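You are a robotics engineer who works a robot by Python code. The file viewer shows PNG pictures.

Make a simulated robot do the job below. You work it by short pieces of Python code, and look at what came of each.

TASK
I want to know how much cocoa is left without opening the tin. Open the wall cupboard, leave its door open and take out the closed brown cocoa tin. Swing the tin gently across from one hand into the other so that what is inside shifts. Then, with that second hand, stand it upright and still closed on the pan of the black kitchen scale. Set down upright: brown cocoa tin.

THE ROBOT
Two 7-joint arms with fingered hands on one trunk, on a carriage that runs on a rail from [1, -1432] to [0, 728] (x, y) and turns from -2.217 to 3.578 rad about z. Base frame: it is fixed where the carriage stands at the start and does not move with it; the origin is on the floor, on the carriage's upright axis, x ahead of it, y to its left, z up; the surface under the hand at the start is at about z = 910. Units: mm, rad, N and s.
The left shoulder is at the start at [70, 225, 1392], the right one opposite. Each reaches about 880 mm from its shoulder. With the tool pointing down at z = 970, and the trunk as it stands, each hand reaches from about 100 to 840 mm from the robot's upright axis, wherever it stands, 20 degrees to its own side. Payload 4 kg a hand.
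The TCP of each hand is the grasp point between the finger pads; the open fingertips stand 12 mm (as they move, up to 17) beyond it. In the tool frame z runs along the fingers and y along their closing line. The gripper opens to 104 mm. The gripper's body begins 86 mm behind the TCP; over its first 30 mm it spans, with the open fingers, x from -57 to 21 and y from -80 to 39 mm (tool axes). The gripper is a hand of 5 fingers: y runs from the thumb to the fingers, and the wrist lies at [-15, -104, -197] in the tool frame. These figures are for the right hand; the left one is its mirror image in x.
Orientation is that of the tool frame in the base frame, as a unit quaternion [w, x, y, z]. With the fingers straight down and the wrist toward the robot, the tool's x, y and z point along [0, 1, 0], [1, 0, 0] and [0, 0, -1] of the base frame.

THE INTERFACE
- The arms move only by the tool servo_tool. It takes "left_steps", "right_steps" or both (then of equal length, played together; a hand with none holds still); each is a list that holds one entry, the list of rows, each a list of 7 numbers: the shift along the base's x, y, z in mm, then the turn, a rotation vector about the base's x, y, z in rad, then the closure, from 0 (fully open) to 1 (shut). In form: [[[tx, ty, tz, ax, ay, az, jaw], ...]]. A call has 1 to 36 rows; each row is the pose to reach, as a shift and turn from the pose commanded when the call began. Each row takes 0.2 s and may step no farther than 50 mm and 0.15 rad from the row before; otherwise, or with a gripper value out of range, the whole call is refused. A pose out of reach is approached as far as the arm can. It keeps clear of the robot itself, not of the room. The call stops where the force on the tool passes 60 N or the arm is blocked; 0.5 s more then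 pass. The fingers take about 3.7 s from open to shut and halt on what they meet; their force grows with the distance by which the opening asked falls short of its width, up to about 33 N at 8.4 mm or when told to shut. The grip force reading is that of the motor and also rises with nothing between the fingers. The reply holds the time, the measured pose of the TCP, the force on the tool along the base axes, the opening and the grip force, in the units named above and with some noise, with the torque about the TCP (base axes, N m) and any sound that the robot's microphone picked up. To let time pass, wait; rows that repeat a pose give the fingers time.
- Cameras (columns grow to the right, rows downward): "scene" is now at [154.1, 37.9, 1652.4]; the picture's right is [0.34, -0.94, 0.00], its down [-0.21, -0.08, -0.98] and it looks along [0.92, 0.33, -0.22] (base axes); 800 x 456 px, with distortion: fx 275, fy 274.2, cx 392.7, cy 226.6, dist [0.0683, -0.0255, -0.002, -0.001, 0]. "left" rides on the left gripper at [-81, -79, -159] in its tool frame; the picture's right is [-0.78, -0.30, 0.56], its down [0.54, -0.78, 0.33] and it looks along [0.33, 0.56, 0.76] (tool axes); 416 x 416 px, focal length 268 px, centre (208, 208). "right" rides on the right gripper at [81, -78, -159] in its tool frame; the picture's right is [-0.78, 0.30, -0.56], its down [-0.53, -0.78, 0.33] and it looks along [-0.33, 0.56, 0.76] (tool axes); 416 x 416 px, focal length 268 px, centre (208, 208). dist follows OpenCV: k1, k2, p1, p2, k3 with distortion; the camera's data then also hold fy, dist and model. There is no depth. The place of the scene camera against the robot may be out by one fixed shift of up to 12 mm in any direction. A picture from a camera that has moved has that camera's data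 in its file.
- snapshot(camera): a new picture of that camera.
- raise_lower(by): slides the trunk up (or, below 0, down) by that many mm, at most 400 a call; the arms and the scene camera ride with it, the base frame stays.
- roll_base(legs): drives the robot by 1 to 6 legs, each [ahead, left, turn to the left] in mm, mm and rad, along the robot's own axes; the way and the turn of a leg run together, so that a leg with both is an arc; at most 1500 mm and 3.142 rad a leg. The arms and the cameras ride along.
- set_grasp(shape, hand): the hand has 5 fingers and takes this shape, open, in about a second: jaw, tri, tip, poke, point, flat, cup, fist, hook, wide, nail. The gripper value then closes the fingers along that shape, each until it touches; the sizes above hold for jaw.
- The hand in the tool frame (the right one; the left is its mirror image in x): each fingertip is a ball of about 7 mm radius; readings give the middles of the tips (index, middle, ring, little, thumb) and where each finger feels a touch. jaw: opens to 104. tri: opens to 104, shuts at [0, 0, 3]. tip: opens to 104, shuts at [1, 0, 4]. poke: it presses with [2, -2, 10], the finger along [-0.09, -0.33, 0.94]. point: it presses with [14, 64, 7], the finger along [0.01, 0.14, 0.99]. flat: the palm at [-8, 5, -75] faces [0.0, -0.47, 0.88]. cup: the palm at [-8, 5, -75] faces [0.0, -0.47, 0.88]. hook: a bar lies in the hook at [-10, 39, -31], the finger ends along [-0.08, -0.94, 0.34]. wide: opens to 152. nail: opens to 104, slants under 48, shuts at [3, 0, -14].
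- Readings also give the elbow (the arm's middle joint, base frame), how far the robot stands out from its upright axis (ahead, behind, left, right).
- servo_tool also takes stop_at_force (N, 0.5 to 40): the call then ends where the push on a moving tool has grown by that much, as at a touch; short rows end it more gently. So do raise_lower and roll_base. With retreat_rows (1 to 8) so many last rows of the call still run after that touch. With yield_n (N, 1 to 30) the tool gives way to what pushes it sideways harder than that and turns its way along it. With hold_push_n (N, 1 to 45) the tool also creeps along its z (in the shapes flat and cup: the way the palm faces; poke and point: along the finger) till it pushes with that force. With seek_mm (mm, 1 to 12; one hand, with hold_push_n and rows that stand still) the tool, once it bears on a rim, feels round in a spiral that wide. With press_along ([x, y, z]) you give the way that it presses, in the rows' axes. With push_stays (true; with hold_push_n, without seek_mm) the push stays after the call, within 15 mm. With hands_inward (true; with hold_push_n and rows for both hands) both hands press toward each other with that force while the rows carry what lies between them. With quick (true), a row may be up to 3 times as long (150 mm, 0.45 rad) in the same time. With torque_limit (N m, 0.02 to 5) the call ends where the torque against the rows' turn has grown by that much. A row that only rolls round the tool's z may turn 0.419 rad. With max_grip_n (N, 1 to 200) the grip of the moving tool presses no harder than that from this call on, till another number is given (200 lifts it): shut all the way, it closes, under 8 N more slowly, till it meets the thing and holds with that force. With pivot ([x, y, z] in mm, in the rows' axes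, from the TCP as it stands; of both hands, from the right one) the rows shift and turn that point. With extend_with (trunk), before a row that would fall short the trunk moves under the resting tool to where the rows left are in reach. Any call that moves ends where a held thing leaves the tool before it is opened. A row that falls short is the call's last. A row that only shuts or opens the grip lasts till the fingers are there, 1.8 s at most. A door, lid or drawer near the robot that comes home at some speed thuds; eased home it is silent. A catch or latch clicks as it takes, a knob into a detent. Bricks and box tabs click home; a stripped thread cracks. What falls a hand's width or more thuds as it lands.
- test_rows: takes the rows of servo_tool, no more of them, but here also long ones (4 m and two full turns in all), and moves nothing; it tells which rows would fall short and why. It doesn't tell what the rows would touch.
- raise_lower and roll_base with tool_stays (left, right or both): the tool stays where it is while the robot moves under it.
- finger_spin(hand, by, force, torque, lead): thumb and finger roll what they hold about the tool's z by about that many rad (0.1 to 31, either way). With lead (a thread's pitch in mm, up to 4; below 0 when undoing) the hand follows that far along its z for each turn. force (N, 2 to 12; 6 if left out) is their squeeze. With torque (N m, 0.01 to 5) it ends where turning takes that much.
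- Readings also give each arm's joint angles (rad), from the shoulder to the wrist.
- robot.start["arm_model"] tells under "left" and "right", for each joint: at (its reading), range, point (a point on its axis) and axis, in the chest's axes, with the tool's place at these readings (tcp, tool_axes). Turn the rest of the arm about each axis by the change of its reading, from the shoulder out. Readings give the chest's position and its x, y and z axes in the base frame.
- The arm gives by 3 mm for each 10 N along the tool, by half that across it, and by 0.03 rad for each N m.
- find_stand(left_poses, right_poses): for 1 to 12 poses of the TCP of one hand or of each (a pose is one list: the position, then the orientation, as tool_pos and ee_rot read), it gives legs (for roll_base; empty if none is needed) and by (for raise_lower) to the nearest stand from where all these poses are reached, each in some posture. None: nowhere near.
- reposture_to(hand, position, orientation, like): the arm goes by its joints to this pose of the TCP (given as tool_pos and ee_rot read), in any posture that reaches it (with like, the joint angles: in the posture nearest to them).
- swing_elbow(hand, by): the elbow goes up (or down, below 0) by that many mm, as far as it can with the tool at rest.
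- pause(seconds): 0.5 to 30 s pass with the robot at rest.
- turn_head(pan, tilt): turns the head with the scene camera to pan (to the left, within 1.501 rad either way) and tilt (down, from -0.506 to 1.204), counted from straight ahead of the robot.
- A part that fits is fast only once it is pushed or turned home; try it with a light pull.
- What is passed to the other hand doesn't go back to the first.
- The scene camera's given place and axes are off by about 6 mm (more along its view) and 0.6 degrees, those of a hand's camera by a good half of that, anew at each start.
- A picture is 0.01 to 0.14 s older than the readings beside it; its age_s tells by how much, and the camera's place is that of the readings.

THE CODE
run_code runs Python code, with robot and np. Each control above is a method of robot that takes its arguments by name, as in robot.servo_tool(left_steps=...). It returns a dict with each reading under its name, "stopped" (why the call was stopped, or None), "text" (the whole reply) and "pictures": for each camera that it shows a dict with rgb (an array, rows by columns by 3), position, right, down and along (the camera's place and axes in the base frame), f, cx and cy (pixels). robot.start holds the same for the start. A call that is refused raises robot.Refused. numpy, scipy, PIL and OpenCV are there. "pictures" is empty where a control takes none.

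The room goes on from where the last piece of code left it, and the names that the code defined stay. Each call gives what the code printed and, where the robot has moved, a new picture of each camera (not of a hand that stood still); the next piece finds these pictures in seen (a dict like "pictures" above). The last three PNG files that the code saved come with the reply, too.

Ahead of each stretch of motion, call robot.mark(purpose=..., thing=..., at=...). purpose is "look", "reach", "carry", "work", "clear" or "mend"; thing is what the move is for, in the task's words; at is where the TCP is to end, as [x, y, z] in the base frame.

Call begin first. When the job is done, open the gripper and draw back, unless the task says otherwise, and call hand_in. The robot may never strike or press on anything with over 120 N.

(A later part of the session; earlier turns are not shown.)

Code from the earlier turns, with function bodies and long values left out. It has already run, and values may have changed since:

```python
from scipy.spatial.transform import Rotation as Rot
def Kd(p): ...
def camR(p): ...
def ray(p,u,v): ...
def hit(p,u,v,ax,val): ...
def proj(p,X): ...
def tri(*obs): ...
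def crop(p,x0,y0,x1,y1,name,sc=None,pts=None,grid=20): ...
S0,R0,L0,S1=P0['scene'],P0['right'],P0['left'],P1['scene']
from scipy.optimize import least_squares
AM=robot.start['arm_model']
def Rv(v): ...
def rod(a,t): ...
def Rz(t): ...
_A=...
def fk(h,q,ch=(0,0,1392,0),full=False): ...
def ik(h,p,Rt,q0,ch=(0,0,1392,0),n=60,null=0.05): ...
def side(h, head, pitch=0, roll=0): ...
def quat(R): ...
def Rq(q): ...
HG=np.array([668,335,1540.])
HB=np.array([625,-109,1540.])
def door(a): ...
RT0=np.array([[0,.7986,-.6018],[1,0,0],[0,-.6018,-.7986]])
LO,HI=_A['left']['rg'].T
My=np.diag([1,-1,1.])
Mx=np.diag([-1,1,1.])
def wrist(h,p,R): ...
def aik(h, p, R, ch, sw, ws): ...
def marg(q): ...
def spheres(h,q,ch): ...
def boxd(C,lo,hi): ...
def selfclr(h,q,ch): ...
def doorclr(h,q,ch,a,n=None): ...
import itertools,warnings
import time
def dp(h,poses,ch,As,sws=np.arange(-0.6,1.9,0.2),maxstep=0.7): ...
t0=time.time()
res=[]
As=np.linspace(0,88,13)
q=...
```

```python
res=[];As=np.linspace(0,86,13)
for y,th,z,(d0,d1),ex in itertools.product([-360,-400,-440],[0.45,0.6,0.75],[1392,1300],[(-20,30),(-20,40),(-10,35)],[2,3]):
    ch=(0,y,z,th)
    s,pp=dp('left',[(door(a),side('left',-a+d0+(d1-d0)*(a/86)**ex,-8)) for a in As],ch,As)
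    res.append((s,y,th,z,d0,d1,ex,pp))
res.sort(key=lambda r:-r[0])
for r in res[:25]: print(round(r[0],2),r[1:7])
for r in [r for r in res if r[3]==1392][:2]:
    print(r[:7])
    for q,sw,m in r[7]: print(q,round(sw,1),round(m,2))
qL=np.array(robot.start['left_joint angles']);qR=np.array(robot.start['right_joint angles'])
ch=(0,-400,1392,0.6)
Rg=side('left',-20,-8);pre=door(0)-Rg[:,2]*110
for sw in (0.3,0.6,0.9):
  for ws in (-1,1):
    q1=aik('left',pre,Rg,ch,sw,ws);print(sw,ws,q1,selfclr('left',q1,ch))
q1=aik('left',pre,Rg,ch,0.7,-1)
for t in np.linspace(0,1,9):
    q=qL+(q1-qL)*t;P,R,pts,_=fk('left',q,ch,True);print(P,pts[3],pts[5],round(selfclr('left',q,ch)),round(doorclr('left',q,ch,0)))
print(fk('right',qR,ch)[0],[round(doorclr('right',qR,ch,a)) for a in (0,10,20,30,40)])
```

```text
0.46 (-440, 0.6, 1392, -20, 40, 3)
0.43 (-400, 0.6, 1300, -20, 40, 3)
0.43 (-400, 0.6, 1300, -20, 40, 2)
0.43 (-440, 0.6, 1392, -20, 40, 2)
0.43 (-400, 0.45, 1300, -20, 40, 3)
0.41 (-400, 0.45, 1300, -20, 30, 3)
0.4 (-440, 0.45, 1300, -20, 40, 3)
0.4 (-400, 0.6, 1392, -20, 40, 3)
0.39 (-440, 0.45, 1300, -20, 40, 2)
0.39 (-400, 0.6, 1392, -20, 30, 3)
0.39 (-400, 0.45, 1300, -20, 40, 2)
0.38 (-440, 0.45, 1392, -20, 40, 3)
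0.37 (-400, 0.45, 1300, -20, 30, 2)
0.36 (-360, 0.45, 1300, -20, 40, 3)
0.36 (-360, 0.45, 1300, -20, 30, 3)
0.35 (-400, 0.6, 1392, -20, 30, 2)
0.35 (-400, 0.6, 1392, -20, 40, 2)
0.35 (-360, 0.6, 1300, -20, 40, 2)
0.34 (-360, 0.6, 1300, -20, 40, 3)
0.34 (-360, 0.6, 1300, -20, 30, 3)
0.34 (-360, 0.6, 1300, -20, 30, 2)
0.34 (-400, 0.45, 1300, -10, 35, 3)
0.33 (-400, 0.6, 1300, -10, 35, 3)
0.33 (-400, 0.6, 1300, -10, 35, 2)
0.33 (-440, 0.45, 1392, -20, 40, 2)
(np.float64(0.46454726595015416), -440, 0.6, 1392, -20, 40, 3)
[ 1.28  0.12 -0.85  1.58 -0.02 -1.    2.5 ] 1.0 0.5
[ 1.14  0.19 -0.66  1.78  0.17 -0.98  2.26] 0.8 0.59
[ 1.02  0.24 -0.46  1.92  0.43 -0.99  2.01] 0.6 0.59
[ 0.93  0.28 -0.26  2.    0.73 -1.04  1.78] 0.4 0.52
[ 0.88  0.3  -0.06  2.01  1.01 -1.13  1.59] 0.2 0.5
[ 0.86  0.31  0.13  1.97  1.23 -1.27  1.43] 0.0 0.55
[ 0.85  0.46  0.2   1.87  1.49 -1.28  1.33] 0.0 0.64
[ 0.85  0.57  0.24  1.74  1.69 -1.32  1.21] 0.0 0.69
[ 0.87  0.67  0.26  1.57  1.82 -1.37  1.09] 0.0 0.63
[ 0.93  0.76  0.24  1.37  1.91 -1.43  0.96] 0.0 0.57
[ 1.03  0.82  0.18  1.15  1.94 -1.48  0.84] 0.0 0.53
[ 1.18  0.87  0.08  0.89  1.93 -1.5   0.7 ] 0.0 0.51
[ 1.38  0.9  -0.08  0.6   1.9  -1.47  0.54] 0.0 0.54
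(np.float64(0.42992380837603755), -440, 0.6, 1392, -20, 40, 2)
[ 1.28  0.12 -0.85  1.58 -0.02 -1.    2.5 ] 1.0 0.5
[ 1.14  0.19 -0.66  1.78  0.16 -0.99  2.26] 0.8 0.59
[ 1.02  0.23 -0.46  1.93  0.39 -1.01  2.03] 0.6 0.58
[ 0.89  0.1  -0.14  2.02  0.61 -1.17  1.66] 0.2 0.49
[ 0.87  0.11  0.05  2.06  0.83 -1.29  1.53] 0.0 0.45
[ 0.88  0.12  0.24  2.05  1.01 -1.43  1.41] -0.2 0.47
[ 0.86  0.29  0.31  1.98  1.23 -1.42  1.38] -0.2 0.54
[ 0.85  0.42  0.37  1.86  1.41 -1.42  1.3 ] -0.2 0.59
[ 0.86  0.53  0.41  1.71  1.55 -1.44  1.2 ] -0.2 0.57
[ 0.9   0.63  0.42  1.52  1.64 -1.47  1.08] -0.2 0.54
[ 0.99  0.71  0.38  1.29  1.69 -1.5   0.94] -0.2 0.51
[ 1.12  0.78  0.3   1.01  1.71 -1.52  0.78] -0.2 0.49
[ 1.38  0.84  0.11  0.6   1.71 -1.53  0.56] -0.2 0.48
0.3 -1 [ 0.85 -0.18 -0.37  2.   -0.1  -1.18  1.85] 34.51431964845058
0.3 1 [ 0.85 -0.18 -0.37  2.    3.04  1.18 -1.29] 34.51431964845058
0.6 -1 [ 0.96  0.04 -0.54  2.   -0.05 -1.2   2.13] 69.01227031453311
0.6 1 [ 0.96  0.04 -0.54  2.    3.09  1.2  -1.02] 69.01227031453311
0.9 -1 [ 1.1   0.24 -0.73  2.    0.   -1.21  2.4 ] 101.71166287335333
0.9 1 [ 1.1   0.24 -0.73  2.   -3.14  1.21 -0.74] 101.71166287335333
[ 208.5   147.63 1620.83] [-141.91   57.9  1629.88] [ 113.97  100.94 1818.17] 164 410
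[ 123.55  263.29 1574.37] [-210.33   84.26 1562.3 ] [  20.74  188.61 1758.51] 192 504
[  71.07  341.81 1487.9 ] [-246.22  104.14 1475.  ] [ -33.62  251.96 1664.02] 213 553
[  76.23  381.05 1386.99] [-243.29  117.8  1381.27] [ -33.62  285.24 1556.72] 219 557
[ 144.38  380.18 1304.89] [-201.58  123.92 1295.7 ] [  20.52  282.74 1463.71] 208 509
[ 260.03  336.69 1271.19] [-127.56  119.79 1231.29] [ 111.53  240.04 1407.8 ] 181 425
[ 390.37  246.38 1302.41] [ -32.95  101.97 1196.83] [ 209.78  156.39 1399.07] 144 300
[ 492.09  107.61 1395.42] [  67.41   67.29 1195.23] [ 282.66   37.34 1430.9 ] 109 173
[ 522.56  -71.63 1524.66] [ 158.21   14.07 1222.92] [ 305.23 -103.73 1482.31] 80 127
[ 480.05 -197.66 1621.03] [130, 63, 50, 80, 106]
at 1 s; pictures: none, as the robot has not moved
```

```python
def show(r,hs=('left','right')):
    global last;last=r
    print('t',r['t'],'stopped:',r['stopped'],'base',r['robot x, y, heading'],'chest',r['chest position'])
    for h in hs:
        print(h,'pos',r[h+'_tool_pos'],'rot',r[h+'_ee_rot'],'F',r[h+'_force'],'T',r[h+'_wrist_torque'],'w',r[h+'_gripper_width'],'grip',r[h+'_finger_force'])
        print('    q',r[h+'_joint angles'],'elbow',r[h+'_elbow'])
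    known=set(robot.start.keys())
    for k in r:
        if k not in known: print('  ',k,r[k])
    for l in r['text'].split('\n'):
        if l.split(':')[0] not in r: print('  >',l)
def chest(r=None):
    r=r or last; return tuple(r['chest position'])+(r['robot x, y, heading'][2],)
robot.mark(purpose='reach',thing='wall cupboard door handle',at=[625,-109,1540])
r=robot.roll_base(legs=[[-126,-407,0.6]]);show(r)
r=robot.turn_head(pan=0.0,tilt=0.15);show(r,())
```

```text
t 4.5 stopped: None base [1.2, -421.9, 0.595] chest [0.8, -422.5, 1390.8]
left pos [209.9, 123.8, 1623.0] rot [0.0, 0.467, 0.884, 0.0] F [0.5, 0.7, 0.5] T [-0.02, 0.0, -0.01] w 103.9 grip 0.0
    q [-0.244, 2.34, 0.935, 1.353, 2.035, -1.571, 0.405] elbow [-138.4, 37.9, 1632.1]
right pos [480.2, -221.7, 1620.8] rot [-0.001, 0.468, 0.884, 0.0] F [0.3, -0.1, 0.7] T [0.02, 0.01, -0.03] w 103.7 grip 0.1
    q [2.553, 0.421, -1.705, 1.281, -1.279, 1.665, -2.288] elbow [397.7, -567.1, 1654.7]
t 5.9 stopped: None base [1.2, -422.0, 0.595] chest [-1.1, -422.2, 1392.2]
at 6 s; pictures: scene, right, left
```

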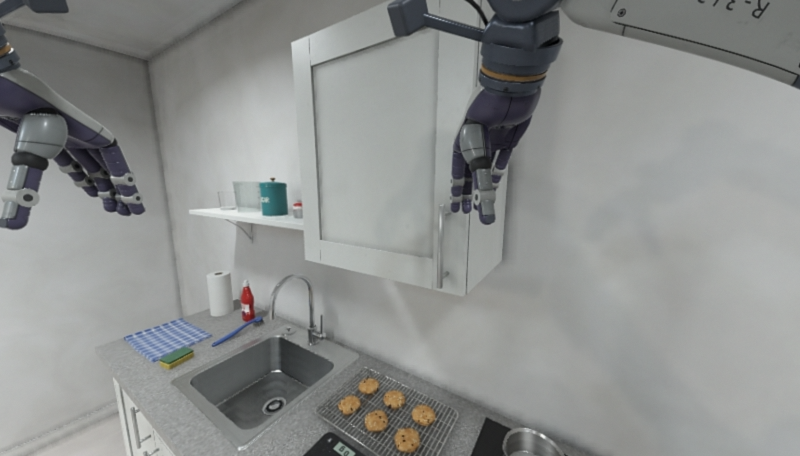

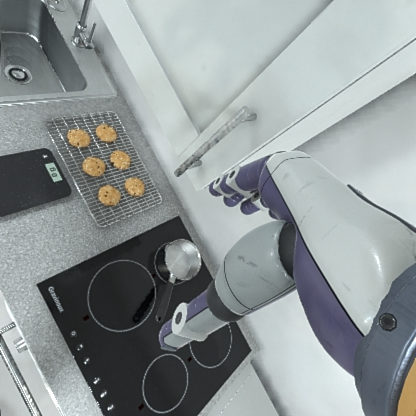

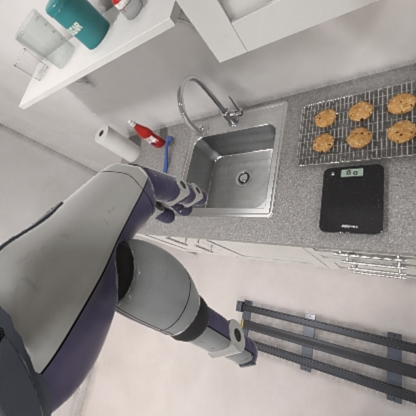

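```python
P2=dict(seen);S2,R2,L2=P2['scene'],P2['right'],P2['left']
crop(S2,400,180,520,310,'a.png',grid=10)
crop(R2,160,90,280,210,'b.png',grid=10)
crop(L2,160,0,416,250,'c.png',sc=4,grid=10)
```

```text
at 6 s; pictures: a.png, b.png, c.png
```

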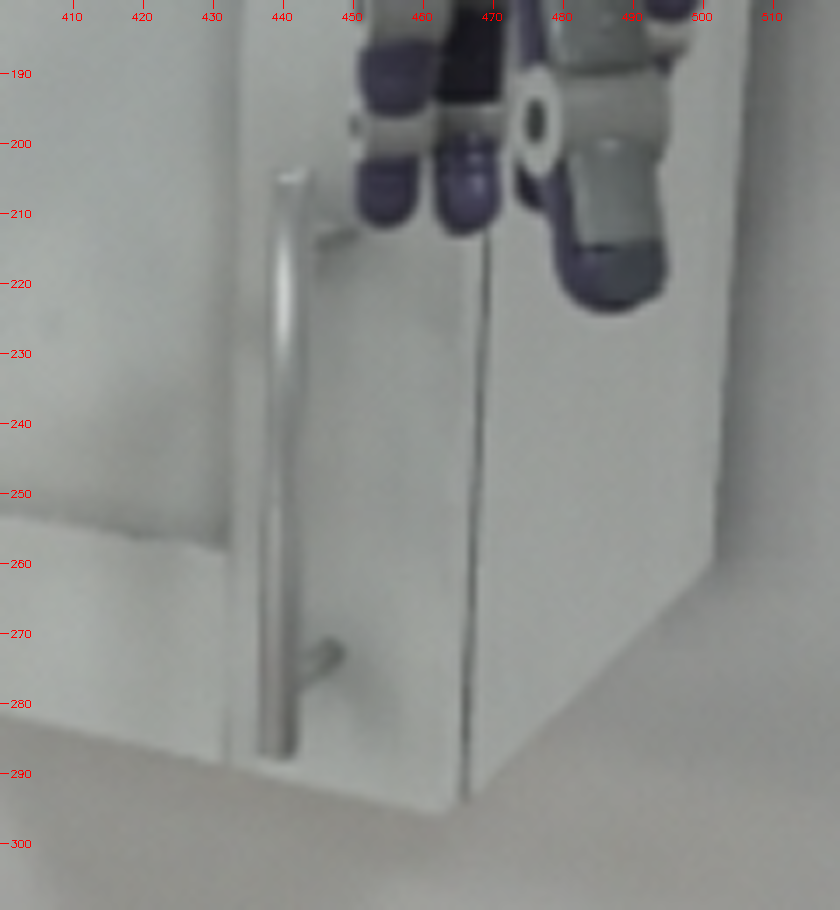

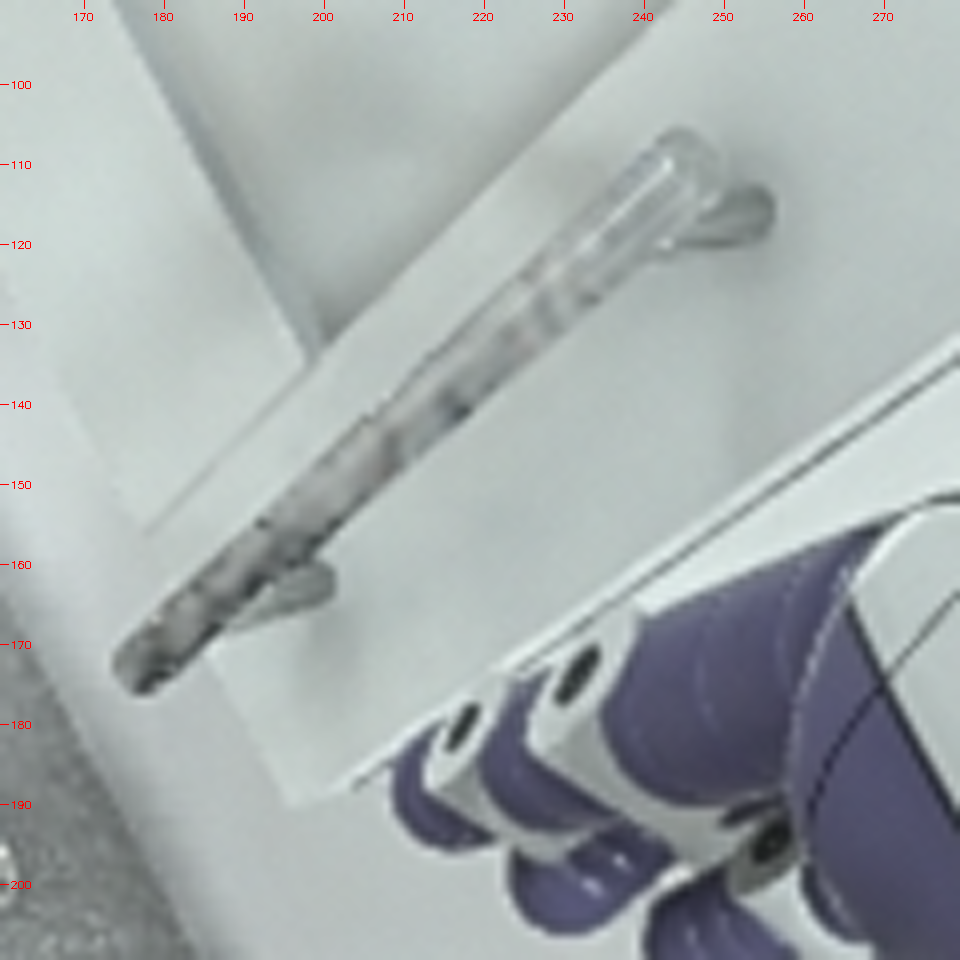

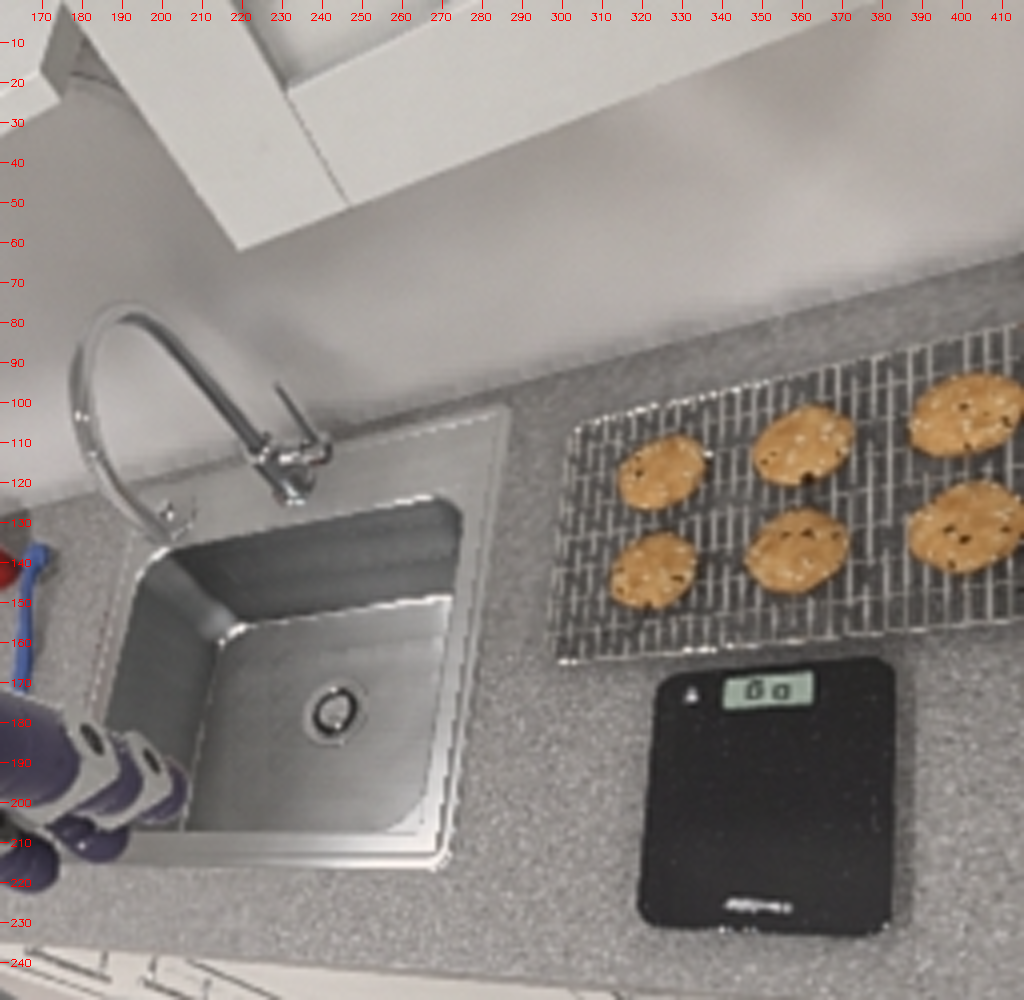

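```python
PIC={'S0':S0,'S1':S1,'S2':S2,'R0':R0,'R2':R2,'L0':L0,'L2':L2}
OBS={
 'upost':[('S0',602,195.5),('R0',239.5,141.5),('R2',253.3,116),('S2',448.5,211.5)],
 'lpost':[('S0',587,275),('R0',184.5,185.3),('R2',199.3,162),('S2',447,272.8)],
 'barbot':[('S0',594,296),('R0',169,208.3),('R2',177.3,172.7),('S2',439,287),('S1',461.5,108.5)],
 'bartop':[('R0',242.5,155),('R2',245,110.7),('S2',441.3,204.5)],
 'BR':[('S0',609.5,302.5),('R0',188.5,206.5),('R2',196,190.7),('S2',462.3,296)],
 'railR':[('S0',564,257),('R0',174.5,163),('R2',199,135),('S2',432.5,258)],
 'railRb':[('S0',559.5,296),('R0',154,183.5),('R2',177.3,156.7),('S2',432,289)],
 'BL':[('S0',339.5,265),('L0',237,187.7),('L2',219.3,62),('S2',305.5,260),('S1',195.5,114)],
 'railL':[('S0',369,238),('L0',254.7,140.5),('L2',231.5,22),('S2',320,239.5)],
 'railLb':[('L0',272,163),('L2',247.3,51)],
 'd1':[('S1',329.5,295.3),('L0',375.7,234),('L2',340.5,169)],
 'd2':[('S1',351,295.3),('L0',398.5,222.7),('L2',362.7,167)],
 'd3':[('S1',350,303.5),('L0',404.5,230.5),('L2',362.7,175)],
 'd4':[('S1',327.7,303.5),('L0',381.7,242.2),('L2',340.2,177)],
 'logo':[('S1',328.7,364),('L2',349,226)],
 'T':[('S1',319.6,299.3),('L0',370,242.7),('L2',332.4,173)],
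 'drain':[('S1',205.5,306.5),('L0',253.5,283.5),('L2',243,177),('S0',275,445),('S2',274,405)],
}
def fix(p,c):
    p=dict(p);R=camR(p);U,_,V=np.linalg.svd(R);R=U@V
    p['position']=np.array(p['position'])+R@c[:3];R=R@Rv(c[3:]);p['right'],p['down'],p['along']=R.T;return p
def ba():
    names=list(OBS);X0=np.array([tri(*[(PIC[k],u,v) for k,u,v in OBS[n]])[0] for n in names])
    sig=np.array([8,8,9,.008,.008,.008]+[3,3,4,.005,.005,.005]*2)
    def f(x):
        c=(x[:18]*sig).reshape(3,6);C=dict(zip('SRL',c));pp={k:fix(p,C[k[0]]) for k,p in PIC.items()}
        e=[x[:18]]
        for n,X in zip(names,x[18:].reshape(-1,3)):
            for k,u,v in OBS[n]: e.append((proj(pp[k],X)[0]-[u,v])/0.6)
        return np.concatenate(e)
    s=least_squares(f,np.r_[np.zeros(18),X0.ravel()],loss='soft_l1')
    c=(s.x[:18]*sig).reshape(3,6);print('rms px',0.6*np.sqrt(np.mean(s.fun[18:]**2)));print(c*[1,1,1,57.3,57.3,57.3])
    return dict(zip('SRL',c)),dict(zip(names,s.x[18:].reshape(-1,3)))
CAL,PT=ba()
for n in PT: print(n,PT[n])
```

```text
rms px 0.4497984047499726
[[ 1.32  3.15  5.32 -0.52  0.1  -0.04]
 [ 1.82  5.41 -9.36  0.1   0.04 -0.96]
 [ 0.41 -1.39 -3.14 -0.14 -0.12 -0.16]]
upost [ 665.63 -112.29 1596.6 ]
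lpost [ 665.84 -112.34 1467.13]
barbot [ 628.47 -113.54 1447.93]
bartop [ 629.52 -112.09 1613.99]
BR [ 666.75 -147.59 1424.47]
railR [ 667.51  -77.79 1493.31]
railRb [ 665.4   -78.76 1423.76]
BL [ 667.71  348.82 1418.92]
railL [ 664.75  276.31 1491.92]
railLb [ 669.01  278.62 1418.79]
d1 [624.02 178.34 931.08]
d2 [623.4  116.47 932.02]
d3 [599.77 116.65 926.4 ]
d4 [597.86 178.62 928.87]
logo [435.25 145.27 931.1 ]
T [610.69 202.82 931.32]
drain [710.35 636.22 757.7 ]
at 6 s; pictures: none, as the robot has not moved
```

```python
HG=np.array([675,345,1545.]);HB=np.array([629,-112.7,1545.])
Rg=side('left',-20,-8);pre=HB-Rg[:,2]*100
q1=aik('left',pre,Rg,chest(),0.7,-1);print(pre,q1)
robot.mark(purpose='reach',thing='wall cupboard door handle',at=[637,-116,1546])
r=robot.reposture_to(hand='left',position=[float(x) for x in pre],orientation=quat(Rg),like=[float(x) for x in q1]);show(r)
```

```text
[ 535.95  -78.83 1531.08] [ 1.03  0.13 -0.59  1.93 -0.   -1.16  2.22]
Traceback (most recent call last):
  File "code11", line 6, in <module>
    r=robot.reposture_to(hand='left',position=[float(x) for x in pre],orientation=quat(Rg),like=[float(x) for x in q1]);show(r)
Refused: it found no way there; nothing moved
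at 6 s; pictures: scene
```

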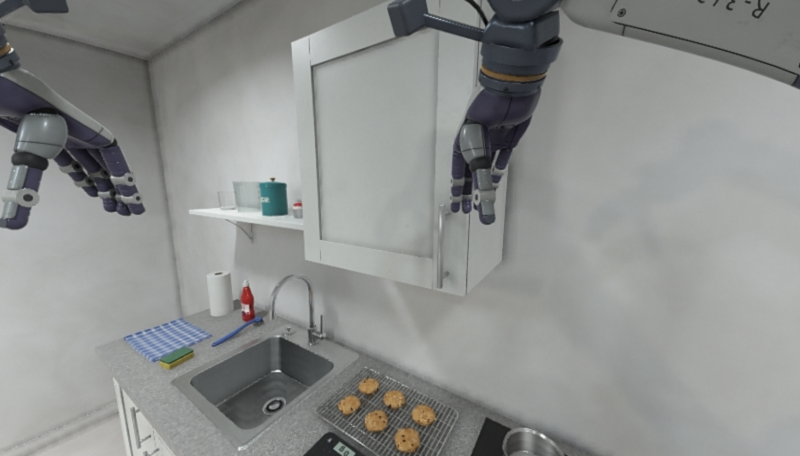

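```python
from scipy.spatial.transform import Slerp
CMD={h:[np.array(last[h+'_tool_pos'],float),Rq(last[h+'_ee_rot']),0.0] for h in ('left','right')}
def sync(h,r=None):
    r=r or last;CMD[h][0]=np.array(r[h+'_tool_pos'],float);CMD[h][1]=Rq(r[h+'_ee_rot'])
def ease(t): return t*t*(3-2*t)*0.6+t*0.4
def lin(a,b,n,e=ease):
    rv=Rot.from_matrix(b[1]@a[1].T).as_rotvec()
    return [(a[0]+(b[0]-a[0])*e(t),Rv(rv*e(t))@a[1],a[2]+(b[2]-a[2])*t) for t in np.arange(1,n+1)/n]
def rows(h,path):
    p0,R0_,_=CMD[h]
    return [[[float(x) for x in np.r_[p-p0,Rot.from_matrix(R@R0_.T).as_rotvec(),min(1,max(0,j))]] for p,R,j in path]]
def test(**paths):
    r=robot.test_rows(**{h+'_steps':rows(h,p) for h,p in paths.items()});print(r['text']);return r
def go(left=None,right=None,**kw):
    paths={h:p for h,p in (('left',left),('right',right)) if p is not None}
    r=robot.servo_tool(**{h+'_steps':rows(h,p) for h,p in paths.items()},**kw);show(r,tuple(paths))
    for h,p in paths.items():
        CMD[h]=list(p[-1])
        print(h,'err',np.array(r[h+'_tool_pos'])-p[-1][0],np.degrees(Rot.from_matrix(Rq(r[h+'_ee_rot'])@p[-1][1].T).as_rotvec()))
        if r['stopped'] or 'yield_n' in kw or 'hold_push_n' in kw: sync(h,r)
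    return r
def sim(h,path,ch=None,q=None,null=0.05,every=2,a=0):
    ch=ch or chest();q=np.array(last[h+'_joint angles']) if q is None else q
    for i,(p,R,j) in enumerate(path):
        q,err,m=ik(h,p,R,q,ch,n=12,null=null)
        if i%every==0 or i==len(path)-1: print(i,p.round(),q,'err',round(err,1),'m',round(m,2),'elb',fk(h,q,ch,True)[2][3].round(),'self',round(selfclr(h,q,ch)),'door',round(doorclr(h,q,ch,a)))
    return q
path=lin(CMD['left'],(pre,Rg,0.6),24)
test(left=path);q=sim('left',path)
```

```text
left hand would fall short: row 21, 22, 23, 24 (row 21: joint 1, 7 at its end (1 is at the shoulder); short by 8.0 mm and 0.052 rad; another posture of the arm reaches the last pose; with extend_with the robot looks for a place from which the rows are in reach)
left fingertips at the last pose, as now bent (base frame): [[557.0, -25.0, 1537.0], [561.0, -25.0, 1520.0], [560.0, -23.0, 1503.0], [543.0, -20.0, 1486.0], [517.0, -134.0, 1531.0]]
0 [ 217.  121. 1620.] [-0.27  2.33  0.97  1.36  2.02 -1.56  0.45] err 0.0 m 0.24 elb [-138.   41. 1626.] self 165 door 409
2 [ 236.  109. 1615.] [-0.31  2.3   1.03  1.41  2.02 -1.51  0.56] err 0.0 m 0.27 elb [-137.   50. 1617.] self 167 door 394
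4 [ 260.   94. 1608.] [-0.35  2.27  1.07  1.47  2.01 -1.42  0.71] err 0.0 m 0.3 elb [-136.   59. 1607.] self 170 door 374
6 [ 289.   76. 1600.] [-0.39  2.24  1.1   1.56  1.99 -1.29  0.89] err 0.0 m 0.33 elb [-136.   67. 1597.] self 173 door 350
8 [ 321.   55. 1591.] [-0.42  2.21  1.11  1.66  1.94 -1.12  1.1 ] err 0.0 m 0.35 elb [-135.   75. 1587.] self 175 door 322
10 [ 356.   34. 1581.] [-0.45  2.21  1.08  1.77  1.84 -0.91  1.37] err 0.0 m 0.36 elb [-131.   78. 1583.] self 175 door 293
12 [ 391.   12. 1571.] [-0.47  2.24  1.02  1.87  1.64 -0.7   1.73] err 0.0 m 0.33 elb [-122.   77. 1588.] self 172 door 261
14 [ 426.  -10. 1562.] [-0.54  2.29  1.01  1.95  1.25 -0.59  2.25] err 0.0 m 0.28 elb [ -98.   79. 1590.] self 165 door 230
16 [ 458.  -30. 1553.] [-0.8   2.31  1.24  1.99  0.83 -0.71  2.67] err 0.0 m 0.25 elb [ -54.  101. 1557.] self 162 door 199
18 [ 487.  -48. 1545.] [-1.03  2.38  1.41  2.    0.54 -0.86  2.93] err 0.0 m 0.08 elb [  -6.  111. 1523.] self 157 door 171
20 [ 511.  -63. 1538.] [-1.14  2.47  1.54  1.99  0.33 -0.99  2.99] err 74.1 m 0.01 elb [  32.  107. 1508.] self 149 door 156
22 [ 530.  -75. 1533.] [-1.14  2.55  1.59  1.98  0.19 -1.1   2.99] err 179.0 m 0.01 elb [  56.   96. 1515.] self 140 door 158
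23 [ 536.  -79. 1531.] [-1.14  2.56  1.61  1.97  0.15 -1.15  2.99] err 210.1 m 0.01 elb [  56.   95. 1515.] self 139 door 164
at 6 s; pictures: scene
```

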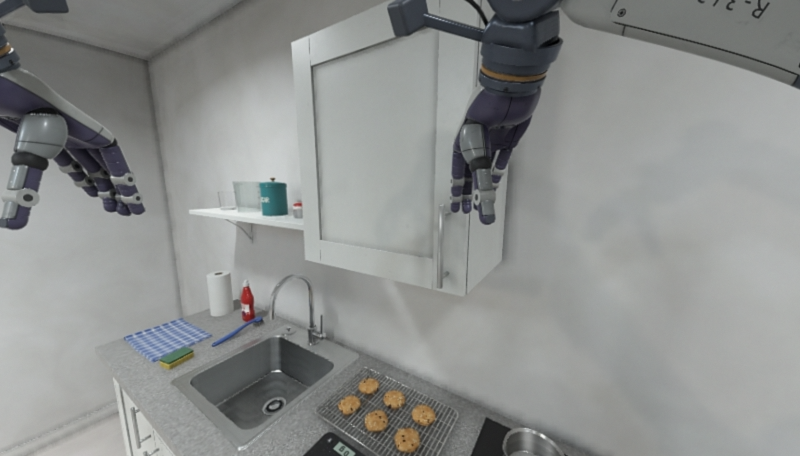

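```python
from scipy.optimize import minimize
def jpath(h,qa,qb,ch,n=12):
    F=[fk(h,qa+(qb-qa)*t,ch) for t in np.linspace(0,1,n+1)];P=np.array([f[0] for f in F])
    Ln=np.linalg.norm(np.diff(P,axis=0),axis=1).sum()
    An=sum(np.arccos(np.clip((np.trace(F[i+1][1]@F[i][1].T)-1)/2,-1,1)) for i in range(n))
    d=P[-1]-P[0];t=np.clip((P-P[0])@d/max(d@d,1e-9),0,1);dev=np.linalg.norm(P-P[0]-np.outer(t,d),axis=1).max()
    return Ln,An,dev,min(P[0,2],P[-1,2])-P[:,2].min(),P
ch=chest();qL=np.array(last['left_joint angles'])
def cost(qm):
    a=jpath('left',qL,qm,ch);b=jpath('left',qm,q1,ch)
    return a[0]+b[0]+100*(a[1]+b[1])
for t in (0.4,0.6,0.8):
    bd=[(l+0.25,h-0.25) for l,h in zip(LO,HI)];bd[1]=(0,1.1)
    s=minimize(cost,qL+(q1-qL)*t,bounds=bd,method='L-BFGS-B');qm=s.x
    a=jpath('left',qL,qm,ch);b=jpath('left',qm,q1,ch)
    print(qm,s.fun,np.array(a[:4]),np.array(b[:4]),fk('left',qm,ch)[0])
print(a[4][::2],b[4][::2])
print([round(selfclr('left',qL+(qm-qL)*t,ch)) for t in np.linspace(0,1,8)])
```

```text
[0.19 1.1  0.27 2.1  2.61 0.05 0.12] 843.5283211885783 [86.23  2.04 19.73  5.1 ] [434.64   1.19  79.53  68.22] [ 229.58  140.73 1573.36]
[0.19 1.1  0.27 2.1  2.61 0.05 0.12] 843.5283211883932 [86.23  2.04 19.73  5.1 ] [434.64   1.19  79.53  68.22] [ 229.58  140.73 1573.36]
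[0.19 1.1  0.27 2.1  2.61 0.05 0.12] 843.5283211876432 [86.23  2.04 19.73  5.1 ] [434.64   1.19  79.53  68.22] [ 229.58  140.73 1573.36]
[[ 210.14  124.38 1621.03]
 [ 212.29  147.88 1595.86]
 [ 218.65  156.85 1577.46]
 [ 225.74  156.05 1568.99]
 [ 230.06  151.01 1569.16]
 [ 230.5   145.75 1572.76]
 [ 229.58  140.73 1573.36]] [[ 229.58  140.73 1573.36]
 [ 267.72  100.98 1541.11]
 [ 325.88   57.7  1504.58]
 [ 393.65   16.1  1474.8 ]
 [ 459.8   -19.82 1462.83]
 [ 512.12  -49.45 1479.5 ]
 [ 535.86  -78.72 1531.05]]
[164, 182, 199, 212, 218, 218, 212, 198]
at 6 s; pictures: none, as the robot has not moved
```

```python
def cost(qm):
    a=jpath('left',qL,qm,ch);P,R=fk('left',qm,ch)
    return a[0]+np.linalg.norm(P-pre)*1.3+200*(a[1]+np.linalg.norm(Rot.from_matrix(R@Rg.T).as_rotvec()))+5*max(0,a[2]-140)+5*max(0,a[3]-25)
for t in (0.5,0.8):
    bd=[(l+0.3,h-0.3) for l,h in zip(LO,HI)];bd[1]=(0,1.0);bd[5]=(-1.7,-0.45)
    s=minimize(cost,qL+(q1-qL)*t,bounds=bd,method='L-BFGS-B');qm=s.x
    a=jpath('left',qL,qm,ch);Pm,Rm=fk('left',qm,ch)
    print(qm,s.fun,np.array(a[:4]),Pm,np.linalg.norm(Rot.from_matrix(Rm@Rg.T).as_rotvec()))
print(a[4][::2])
q=sim('left',lin((Pm,Rm,0),(pre,Rg,.6),14),q=qm)
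```

```text
[ 0.06  1.    0.85  2.21  1.64 -0.95  1.44] 1098.6765002276943 [178.34   1.66  58.48   6.05] [ 162.44  110.87 1526.53] 0.2185689928884405
[ 0.17  1.    0.79  2.21  1.85 -0.9  -1.75] 1842.7712314542123 [209.58   2.32  61.95  21.42] [ 166.19  133.77 1540.74] 3.0683526398692766
[[ 210.14  124.38 1621.03]
 [ 173.84  159.84 1592.36]
 [ 153.04  182.98 1561.15]
 [ 147.7   192.39 1534.9 ]
 [ 153.68  187.09 1520.53]
 [ 163.14  167.08 1522.43]
 [ 166.19  133.77 1540.74]]
0 [ 180.  126. 1540.] [ 0.22  1.    0.72  2.24  1.79 -0.89 -1.82] err 0.0 m 0.28 elb [-191.   76. 1228.] self 191 door 473
2 [ 224.  100. 1539.] [ 0.3   1.08  0.5   2.3   1.61 -0.8  -2.  ] err 0.0 m 0.21 elb [-189.   90. 1254.] self 198 door 427
4 [ 284.   66. 1538.] [ 0.68  1.34 -0.12  2.34  1.23 -0.59 -2.05] err 0.0 m 0.17 elb [-200.  114. 1341.] self 208 door 365
6 [ 351.   27. 1536.] [ 1.16  1.1  -0.66  2.32  0.82 -0.84 -2.3 ] err 0.0 m 0.19 elb [-104.  138. 1341.] self 185 door 297
8 [ 418.  -11. 1534.] [ 1.54  0.94 -1.15  2.23  0.49 -0.95 -2.51] err 0.0 m 0.28 elb [ -37.  142. 1393.] self 180 door 232
10 [ 478.  -46. 1533.] [ 1.91  0.76 -1.63  2.1   0.28 -1.   -2.6 ] err 0.0 m 0.4 elb [  12.  123. 1478.] self 161 door 175
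12 [ 522.  -71. 1531.] [ 2.17  0.55 -1.96  1.97  0.19 -1.02 -2.61] err 0.0 m 0.39 elb [  49.   79. 1554.] self 131 door 134
13 [ 536.  -79. 1531.] [ 2.23  0.47 -2.05  1.93  0.18 -1.02 -2.62] err 0.0 m 0.39 elb [  61.   59. 1576.] self 120 door 121
at 6 s; pictures: none, as the robot has not moved
```

```python
qm0=np.array([0.06,1.,0.85,2.21,1.64,-0.95,1.44])
for dmax in (330,260,180):
    def cost(qm):
        a=jpath('left',qL,qm,ch);P,R=fk('left',qm,ch);d=np.linalg.norm(P-pre)
        return a[0]+d+200*(a[1]+np.linalg.norm(Rot.from_matrix(R@Rg.T).as_rotvec()))+0.1*max(0,a[2]-170)**2+0.1*max(0,a[3]-30)**2+0.1*max(0,d-dmax)**2
    bd=[(l+0.25,h-0.25) for l,h in zip(LO,HI)];bd[1]=(0,1.0);bd[5]=(-1.7,-0.45)
    s=minimize(cost,qm0,bounds=bd,method='L-BFGS-B');qm=s.x
    a=jpath('left',qL,qm,ch);Pm,Rm=fk('left',qm,ch)
    print(dmax,qm,s.fun,np.array(a[:4]),Pm,np.linalg.norm(Rot.from_matrix(Rm@Rg.T).as_rotvec()))
    q=sim('left',lin((Pm,Rm,0),(pre,Rg,.6),14),q=qm,every=4,null=0.01)
```

```text
330 [ 0.28  1.    0.49  2.26  1.55 -0.88  1.42] 1034.7284014432028 [293.66   1.63 114.54  20.54] [ 229.01   54.93 1509.51] 0.38566759591839744
0 [ 240.   50. 1510.] [ 0.31  1.02  0.42  2.28  1.48 -0.85  1.49] err 0.0 m 0.24 elb [-177.   86. 1235.] self 191 door 408
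4 [ 327.   12. 1516.] [ 0.72  0.93 -0.13  2.32  0.91 -0.88  1.98] err 0.0 m 0.2 elb [ -97.  112. 1251.] self 179 door 324
8 [ 438.  -36. 1524.] [ 0.95  0.46 -0.44  2.19  0.37 -1.13  2.13] err 0.0 m 0.32 elb [  66.   69. 1228.] self 123 door 216
12 [ 524.  -74. 1530.] [ 1.01  0.14 -0.55  1.97  0.03 -1.16  2.17] err 0.0 m 0.55 elb [ 154.    1. 1226.] self 85 door 132
13 [ 536.  -79. 1531.] [ 1.01  0.1  -0.56  1.93 -0.01 -1.16  2.18] err 0.0 m 0.5 elb [ 163.  -10. 1227.] self 80 door 121
260 [ 0.54  1.   -0.15  1.94  2.58 -0.45  0.1 ] 1110.7300857987004 [337.82   1.79 121.69  19.46] [ 306.3    49.36 1503.02] 0.7461259108169077
0 [ 315.   45. 1504.] [ 0.56  0.99 -0.17  1.96  2.49 -0.4   0.18] err 0.0 m 0.37 elb [-131.  103. 1242.] self 185 door 318
4 [ 379.    9. 1512.] [ 1.28  1.18 -1.11  2.08  2.36  0.2   0.55] err 0.0 m 0.43 elb [-124.  138. 1358.] self 200 door 261
8 [ 463.  -38. 1522.] [ 1.98  0.87 -1.84  2.09  2.85  0.76  0.37] err 34.7 m 0.01 elb [ -29.  130. 1479.] self 172 door 189
12 [ 527.  -74. 1530.] [ 2.22  0.52 -2.06  2.    2.85  1.04  0.53] err 192.2 m 0.01 elb [  50.   70. 1567.] self 127 door 145
13 [ 536.  -79. 1531.] [ 2.13  0.52 -1.94  1.99  2.85  1.08  0.43] err 214.5 m 0.01 elb [  63.   76. 1547.] self 128 door 144
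180 [ 1.01  1.   -0.65  1.82  2.61 -0.45  0.11] 1192.5970653377867 [483.08   1.76 147.17  25.54] [ 372.35    7.17 1509.69] 0.8422009644269588
0 [ 378.    4. 1510.] [ 1.01  0.99 -0.65  1.84  2.53 -0.4   0.2 ] err 0.0 m 0.33 elb [ -80.  131. 1300.] self 184 door 250
4 [ 424.  -20. 1516.] [ 1.6   1.06 -1.43  1.97  2.29  0.16  0.7 ] err 0.0 m 0.54 elb [ -79.  144. 1400.] self 190 door 213
8 [ 484.  -52. 1524.] [ 2.15  0.77 -2.04  2.02  2.85  0.72  0.55] err 18.9 m 0.01 elb [ -12.  112. 1526.] self 158 door 165
12 [ 530.  -76. 1530.] [ 2.4   0.4  -2.29  1.99  2.85  1.    0.79] err 188.5 m 0.01 elb [  50.   28. 1619.] self 110 door 137
13 [ 536.  -79. 1531.] [ 2.36  0.41 -2.22  1.99  2.85  1.04  0.72] err 215.9 m 0.01 elb [  57.   34. 1609.] self 110 door 137
at 6 s; pictures: none, as the robot has not moved
```

```python
qm=np.array([0.3,0.95,0.45,2.24,1.5,-0.9,1.45]);Pm,Rm=fk('left',qm,ch);print(Pm,jpath('left',qL,qm,ch)[:4])
robot.mark(purpose='reach',thing='wall cupboard door handle',at=[637,-116,1546])
r=robot.reposture_to(hand='left',position=[float(x) for x in Pm],orientation=quat(Rm),like=[float(x) for x in qm]);show(r);sync('left')
DEP=10
def dpose(a,j=1.0,A=86):
    R=side('left',-a-20+58*(a/A)**3,-8);return (door(a)+R[:,2]*DEP,R,j)
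full=lin(CMD['left'],(pre,Rg,0.6),10)+lin((pre,Rg,.6),dpose(0,.6),3)+[dpose(a) for a in np.linspace(4,86,23)]
test(left=full)
```

```text
[ 238.09   68.28 1500.5 ] (np.float64(314.73814911566836), np.float64(1.6753995071326155), np.float64(124.37797182926225), np.float64(22.318426741497888))
t 8.9 stopped: None base [1.2, -421.9, 0.595] chest [-1.1, -422.0, 1392.4]
left pos [238.2, 66.6, 1499.4] rot [0.681, 0.262, 0.66, -0.179] F [0.8, -0.7, -0.6] T [-0.01, -0.03, 0.01] w 103.6 grip 0.1
    q [0.447, 2.108, -0.464, 2.244, 1.391, 0.386, 2.037] elbow [-282.3, 17.5, 1552.2]
right pos [480.9, -220.2, 1621.4] rot [-0.001, 0.468, 0.884, 0.0] F [0.3, -0.3, -1.3] T [-0.01, -0.04, 0.02] w 103.7 grip 0.1
    q [2.553, 0.421, -1.705, 1.283, -1.279, 1.663, -2.286] elbow [401.1, -568.9, 1656.5]
left hand would fall short: row 6, 7, 8, 9, 10, 11, 12, 13, 14, 15, 16, 17, 25, 26, 27, 28, 29, 30, 31, 32, 33, 34, 35, 36 (row 6: joint 2, 5 at its end (1 is at the shoulder); short by 9.0 mm and 0.017 rad; another posture of the arm reaches the last pose; with extend_with the robot looks for a place from which the rows are in reach)
left fingertips at the last pose, as now bent (base frame): [[266.0, 390.0, 1554.0], [269.0, 389.0, 1537.0], [269.0, 390.0, 1519.0], [255.0, 401.0, 1502.0], [179.0, 312.0, 1548.0]]
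at 9 s; pictures: scene, left
```

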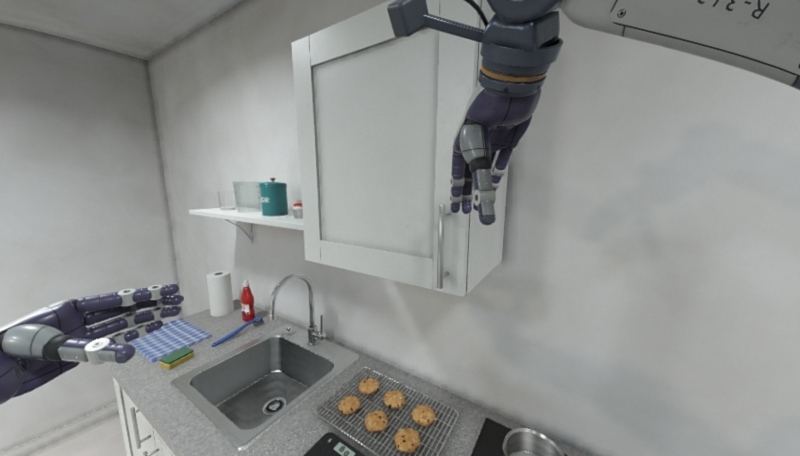

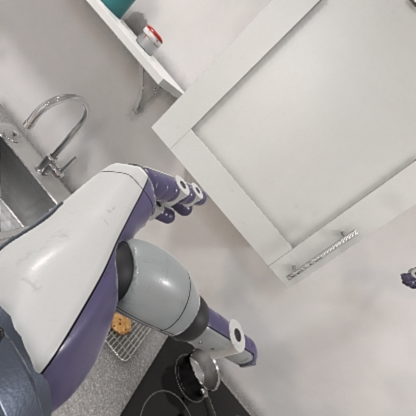

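```python
ch=chest();qL=np.array(last['left_joint angles'])
for sw in np.arange(2.4,-0.1,-0.2):
    q=aik('left',CMD['left'][0],CMD['left'][1],ch,sw,1);print(round(sw,1),q,fk('left',q,ch,True)[2][3],round(marg(q),2))
for sw in (0.4,0.7,1.0,1.3):
    q=aik('left',pre,Rg,ch,sw,-1);print(sw,q,np.array(jpath('left',qL,q,ch)[:4]))
```

```text
2.4 [ 0.08  2.59 -0.51  2.25  1.68  0.96  1.99] [-178.36  -46.79 1678.23] -0.03
2.2 [ 0.19  2.44 -0.47  2.25  1.61  0.78  1.97] [-220.38  -25.39 1645.18] 0.13
2.0 [ 0.3   2.28 -0.45  2.25  1.54  0.59  1.97] [-254.4    -4.11 1603.89] 0.26
1.8 [ 0.43  2.13 -0.46  2.25  1.43  0.41  2.  ] [-279.06   16.21 1555.98] 0.26
1.6 [ 0.61  1.97 -0.53  2.25  1.21  0.23  2.15] [-293.37   34.76 1503.37] 0.26
1.4 [ 0.93  1.83 -0.74  2.25  0.27  0.09  3.02] [-296.77   50.8  1448.16] -0.02
1.2 [ 1.67  1.73 -1.37  2.25 -1.1   0.19 -1.95] [-289.07   63.71 1392.53] 0.26
1.0 [-0.51  1.36  0.92  2.25 -1.39  0.36 -1.73] [-270.75   72.89 1338.91] 0.26
0.8 [-0.06  1.23  0.59  2.25 -1.51  0.55 -1.68] [-242.37   78.06 1289.06] 0.26
0.6 [ 0.16  1.08  0.48  2.25 -1.59  0.73 -1.68] [-205.1    79.   1245.16] 0.26
0.4 [ 0.31  0.92  0.45  2.25 -1.66  0.92 -1.69] [-160.43   75.66 1208.97] 0.26
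0.2 [ 0.42  0.77  0.46  2.25 -1.72  1.1  -1.72] [-110.16   68.19 1181.92] 0.26
-0.0 [ 0.53  0.61  0.49  2.25 -1.78  1.28 -1.75] [ -56.27   56.87 1165.09] 0.26
0.4 [ 0.92 -0.08 -0.4   1.93 -0.05 -1.15  1.94] [399.27   0.53  89.52  54.98]
0.7 [ 1.03  0.13 -0.59  1.93 -0.   -1.16  2.22] [419.17   0.36 104.34  65.79]
1.0 [ 1.19  0.32 -0.8   1.93  0.05 -1.15  2.5 ] [438.57   0.39 115.79  73.64]
1.3 [ 1.4   0.46 -1.06  1.93  0.09 -1.13  2.77] [456.24   0.51 123.58  78.62]
at 9 s; pictures: none, as the robot has not moved
```

```python
for back,dz,pit in itertools.product([100,150],[0,-40,-70],[-8,5]):
    Rr=side('left',-20,pit);pp=HB-Rg[:,2]*back+[0,0,dz]
    print(back,dz,pit,pp,[np.array(jpath('left',qL,aik('left',pp,Rr,ch,sw,-1),ch)[2:4]).round() for sw in (0.3,0.7,1.1,1.5)])
```

```text
100 0 -8 [ 535.95  -78.83 1531.08] [array([84., 51.]), array([104.,  66.]), array([119.,  76.]), array([126.,  81.])]
100 0 5 [ 535.95  -78.83 1531.08] [array([94., 41.]), array([108.,  55.]), array([115.,  62.]), array([115.,  63.])]
100 -40 -8 [ 535.95  -78.83 1491.08] [array([85., 63.]), array([106.,  80.]), array([124.,  91.]), array([134.,  99.])]
100 -40 5 [ 535.95  -78.83 1491.08] [array([90., 55.]), array([107.,  70.]), array([117.,  78.]), array([118.,  79.])]
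100 -70 -8 [ 535.95  -78.83 1461.08] [array([85., 51.]), array([108.,  70.]), array([128.,  83.]), array([141.,  91.])]
100 -70 5 [ 535.95  -78.83 1461.08] [array([89., 44.]), array([107.,  61.]), array([119.,  69.]), array([122.,  71.])]
150 0 -8 [ 489.42  -61.9  1524.12] [array([72., 56.]), array([90., 69.]), array([103.,  77.]), array([111.,  81.])]
150 0 5 [ 489.42  -61.9  1524.12] [array([75., 47.]), array([90., 59.]), array([97., 64.]), array([96., 62.])]
150 -40 -8 [ 489.42  -61.9  1484.12] [array([73., 60.]), array([93., 76.]), array([109.,  86.]), array([121.,  93.])]
150 -40 5 [ 489.42  -61.9  1484.12] [array([74., 52.]), array([91., 66.]), array([101.,  72.]), array([102.,  72.])]
150 -70 -8 [ 489.42  -61.9  1454.12] [array([73., 47.]), array([95., 65.]), array([113.,  77.]), array([128.,  86.])]
150 -70 5 [ 489.42  -61.9  1454.12] [array([73., 41.]), array([92., 56.]), array([104.,  63.]), array([108.,  65.])]
at 9 s; pictures: none, as the robot has not moved
```

```python
out=[]
for back,dz,pit,hd,ro in itertools.product([80,100],[10,30,50],[0,10,20],[-20,-35,-5],[0,-15,15]):
    Rr=side('left',hd,pit,ro);pp=HB-Rg[:,2]*back+[0,0,dz]
    v=np.array([jpath('left',qL,aik('left',pp,Rr,ch,sw,-1),ch)[3] for sw in (0.3,0.7,1.1,1.5)])
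    out.append((np.degrees(np.linalg.norm(Rot.from_matrix(Rr@Rg.T).as_rotvec()))+dz/3,back,dz,pit,hd,ro,v))
for o in sorted([o for o in out if o[-1][:3].max()<42],key=lambda o:o[0])[:15]: print(o)
```

```text
(np.float64(20.322562933641876), 80, 10, 0, -35, 0, array([15.44, 26.28, 31.36, 33.5 ]))
(np.float64(20.322562933641876), 100, 10, 0, -35, 0, array([18.57, 28.17, 32.06, 33.4 ]))
(np.float64(24.666666666666664), 80, 50, 0, -20, 0, array([16.61, 28.55, 36.45, 38.84]))
(np.float64(24.666666666666664), 100, 50, 0, -20, 0, array([20.18, 31.22, 37.83, 39.1 ]))
(np.float64(25.255287290774817), 80, 10, 0, -35, 15, array([16.28, 28.01, 36.04, 44.27]))
(np.float64(25.255287290774817), 100, 10, 0, -35, 15, array([19.27, 29.71, 36.86, 44.51]))
(np.float64(26.644331399039814), 80, 10, 0, -35, -15, array([10.47, 21.09, 24.46, 22.99]))
(np.float64(26.644331399039814), 100, 10, 0, -35, -15, array([13.84, 23.06, 25.07, 22.57]))
(np.float64(26.72444896829083), 80, 10, 10, -35, 0, array([10.02, 21.34, 25.39, 24.5 ]))
(np.float64(26.72444896829083), 100, 10, 10, -35, 0, array([13.51, 23.4 , 26.07, 24.11]))
(np.float64(26.989229600308544), 80, 30, 0, -20, -15, array([18.19, 31.43, 37.87, 37.8 ]))
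(np.float64(26.989229600308544), 80, 30, 0, -35, 0, array([ 7.52, 16.38, 20.83, 22.62]))
(np.float64(26.989229600308544), 100, 30, 0, -20, -15, array([21.85, 34.08, 39.2 , 37.8 ]))
(np.float64(26.989229600308544), 100, 30, 0, -35, 0, array([10.49, 18.38, 21.66, 22.54]))
(np.float64(28.0), 80, 30, 10, -20, 0, array([17.6 , 31.34, 38.65, 39.14]))
at 9 s; pictures: none, as the robot has not moved
```

```python
Rp=side('left',-32,0);pre=np.array([538,-72,1550.])
q1=aik('left',pre,Rp,ch,0.6,-1);print(q1,np.array(jpath('left',qL,q1,ch)[:4]))
robot.mark(purpose='reach',thing='wall cupboard door handle',at=[637,-116,1546])
r=robot.reposture_to(hand='left',position=[float(x) for x in pre],orientation=quat(Rp),like=[float(x) for x in q1]);show(r);sync('left')
full=lin(CMD['left'],dpose(0,.6),6)+[dpose(a) for a in np.linspace(3,86,30)]
test(left=full)
```

```text
[ 1.13  0.17 -0.46  1.83  0.43 -1.15  1.91] [404.45   0.28  92.41  24.56]
Traceback (most recent call last):
  File "code20", line 5, in <module>
    r=robot.reposture_to(hand='left',position=[float(x) for x in pre],orientation=quat(Rp),like=[float(x) for x in q1]);show(r);sync('left')
Refused: it found no way there; nothing moved
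at 9 s; pictures: scene
```

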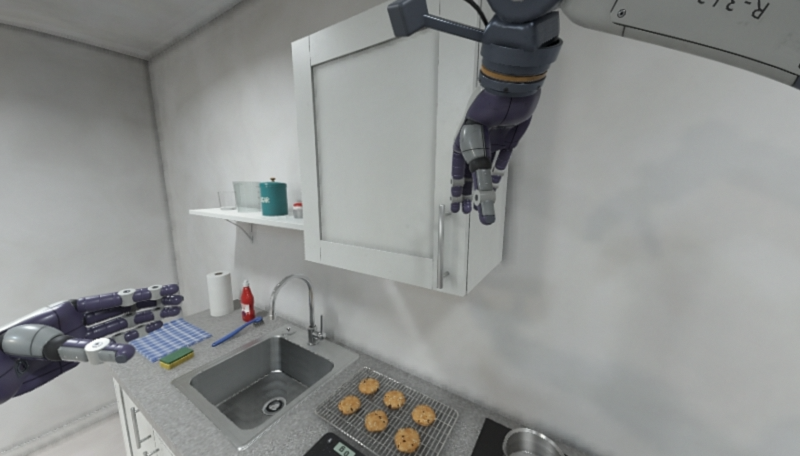

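```python
print(jpath('left',qL,q1,ch)[4][::2])
Rp=side('left',-32,0);pre=np.array([450,-15,1550.])
q1=aik('left',pre,Rp,ch,0.5,-1);print(q1,np.array(jpath('left',qL,q1,ch)[:4]))
robot.mark(purpose='reach',thing='wall cupboard door handle',at=[637,-116,1546])
r=robot.reposture_to(hand='left',position=[float(x) for x in pre],orientation=quat(Rp),like=[float(x) for x in q1]);show(r);sync('left')
full=lin(CMD['left'],dpose(0,.6),6)+[dpose(a) for a in np.linspace(3,86,30)]
test(left=full)
```

```text
[[ 237.73   67.59 1501.28]
 [ 263.98   90.1  1486.97]
 [ 308.1   101.77 1477.84]
 [ 366.23   96.7  1478.48]
 [ 431.06   68.76 1491.43]
 [ 492.38   13.13 1516.45]
 [ 537.97  -71.88 1549.97]]
[ 1.05  0.4  -0.3   2.03  0.66 -1.21  1.88] [265.71   0.22  52.38  15.01]
Traceback (most recent call last):
  File "code21", line 6, in <module>
    r=robot.reposture_to(hand='left',position=[float(x) for x in pre],orientation=quat(Rp),like=[float(x) for x in q1]);show(r);sync('left')
Refused: it found no way there; nothing moved
at 9 s; pictures: scene
```

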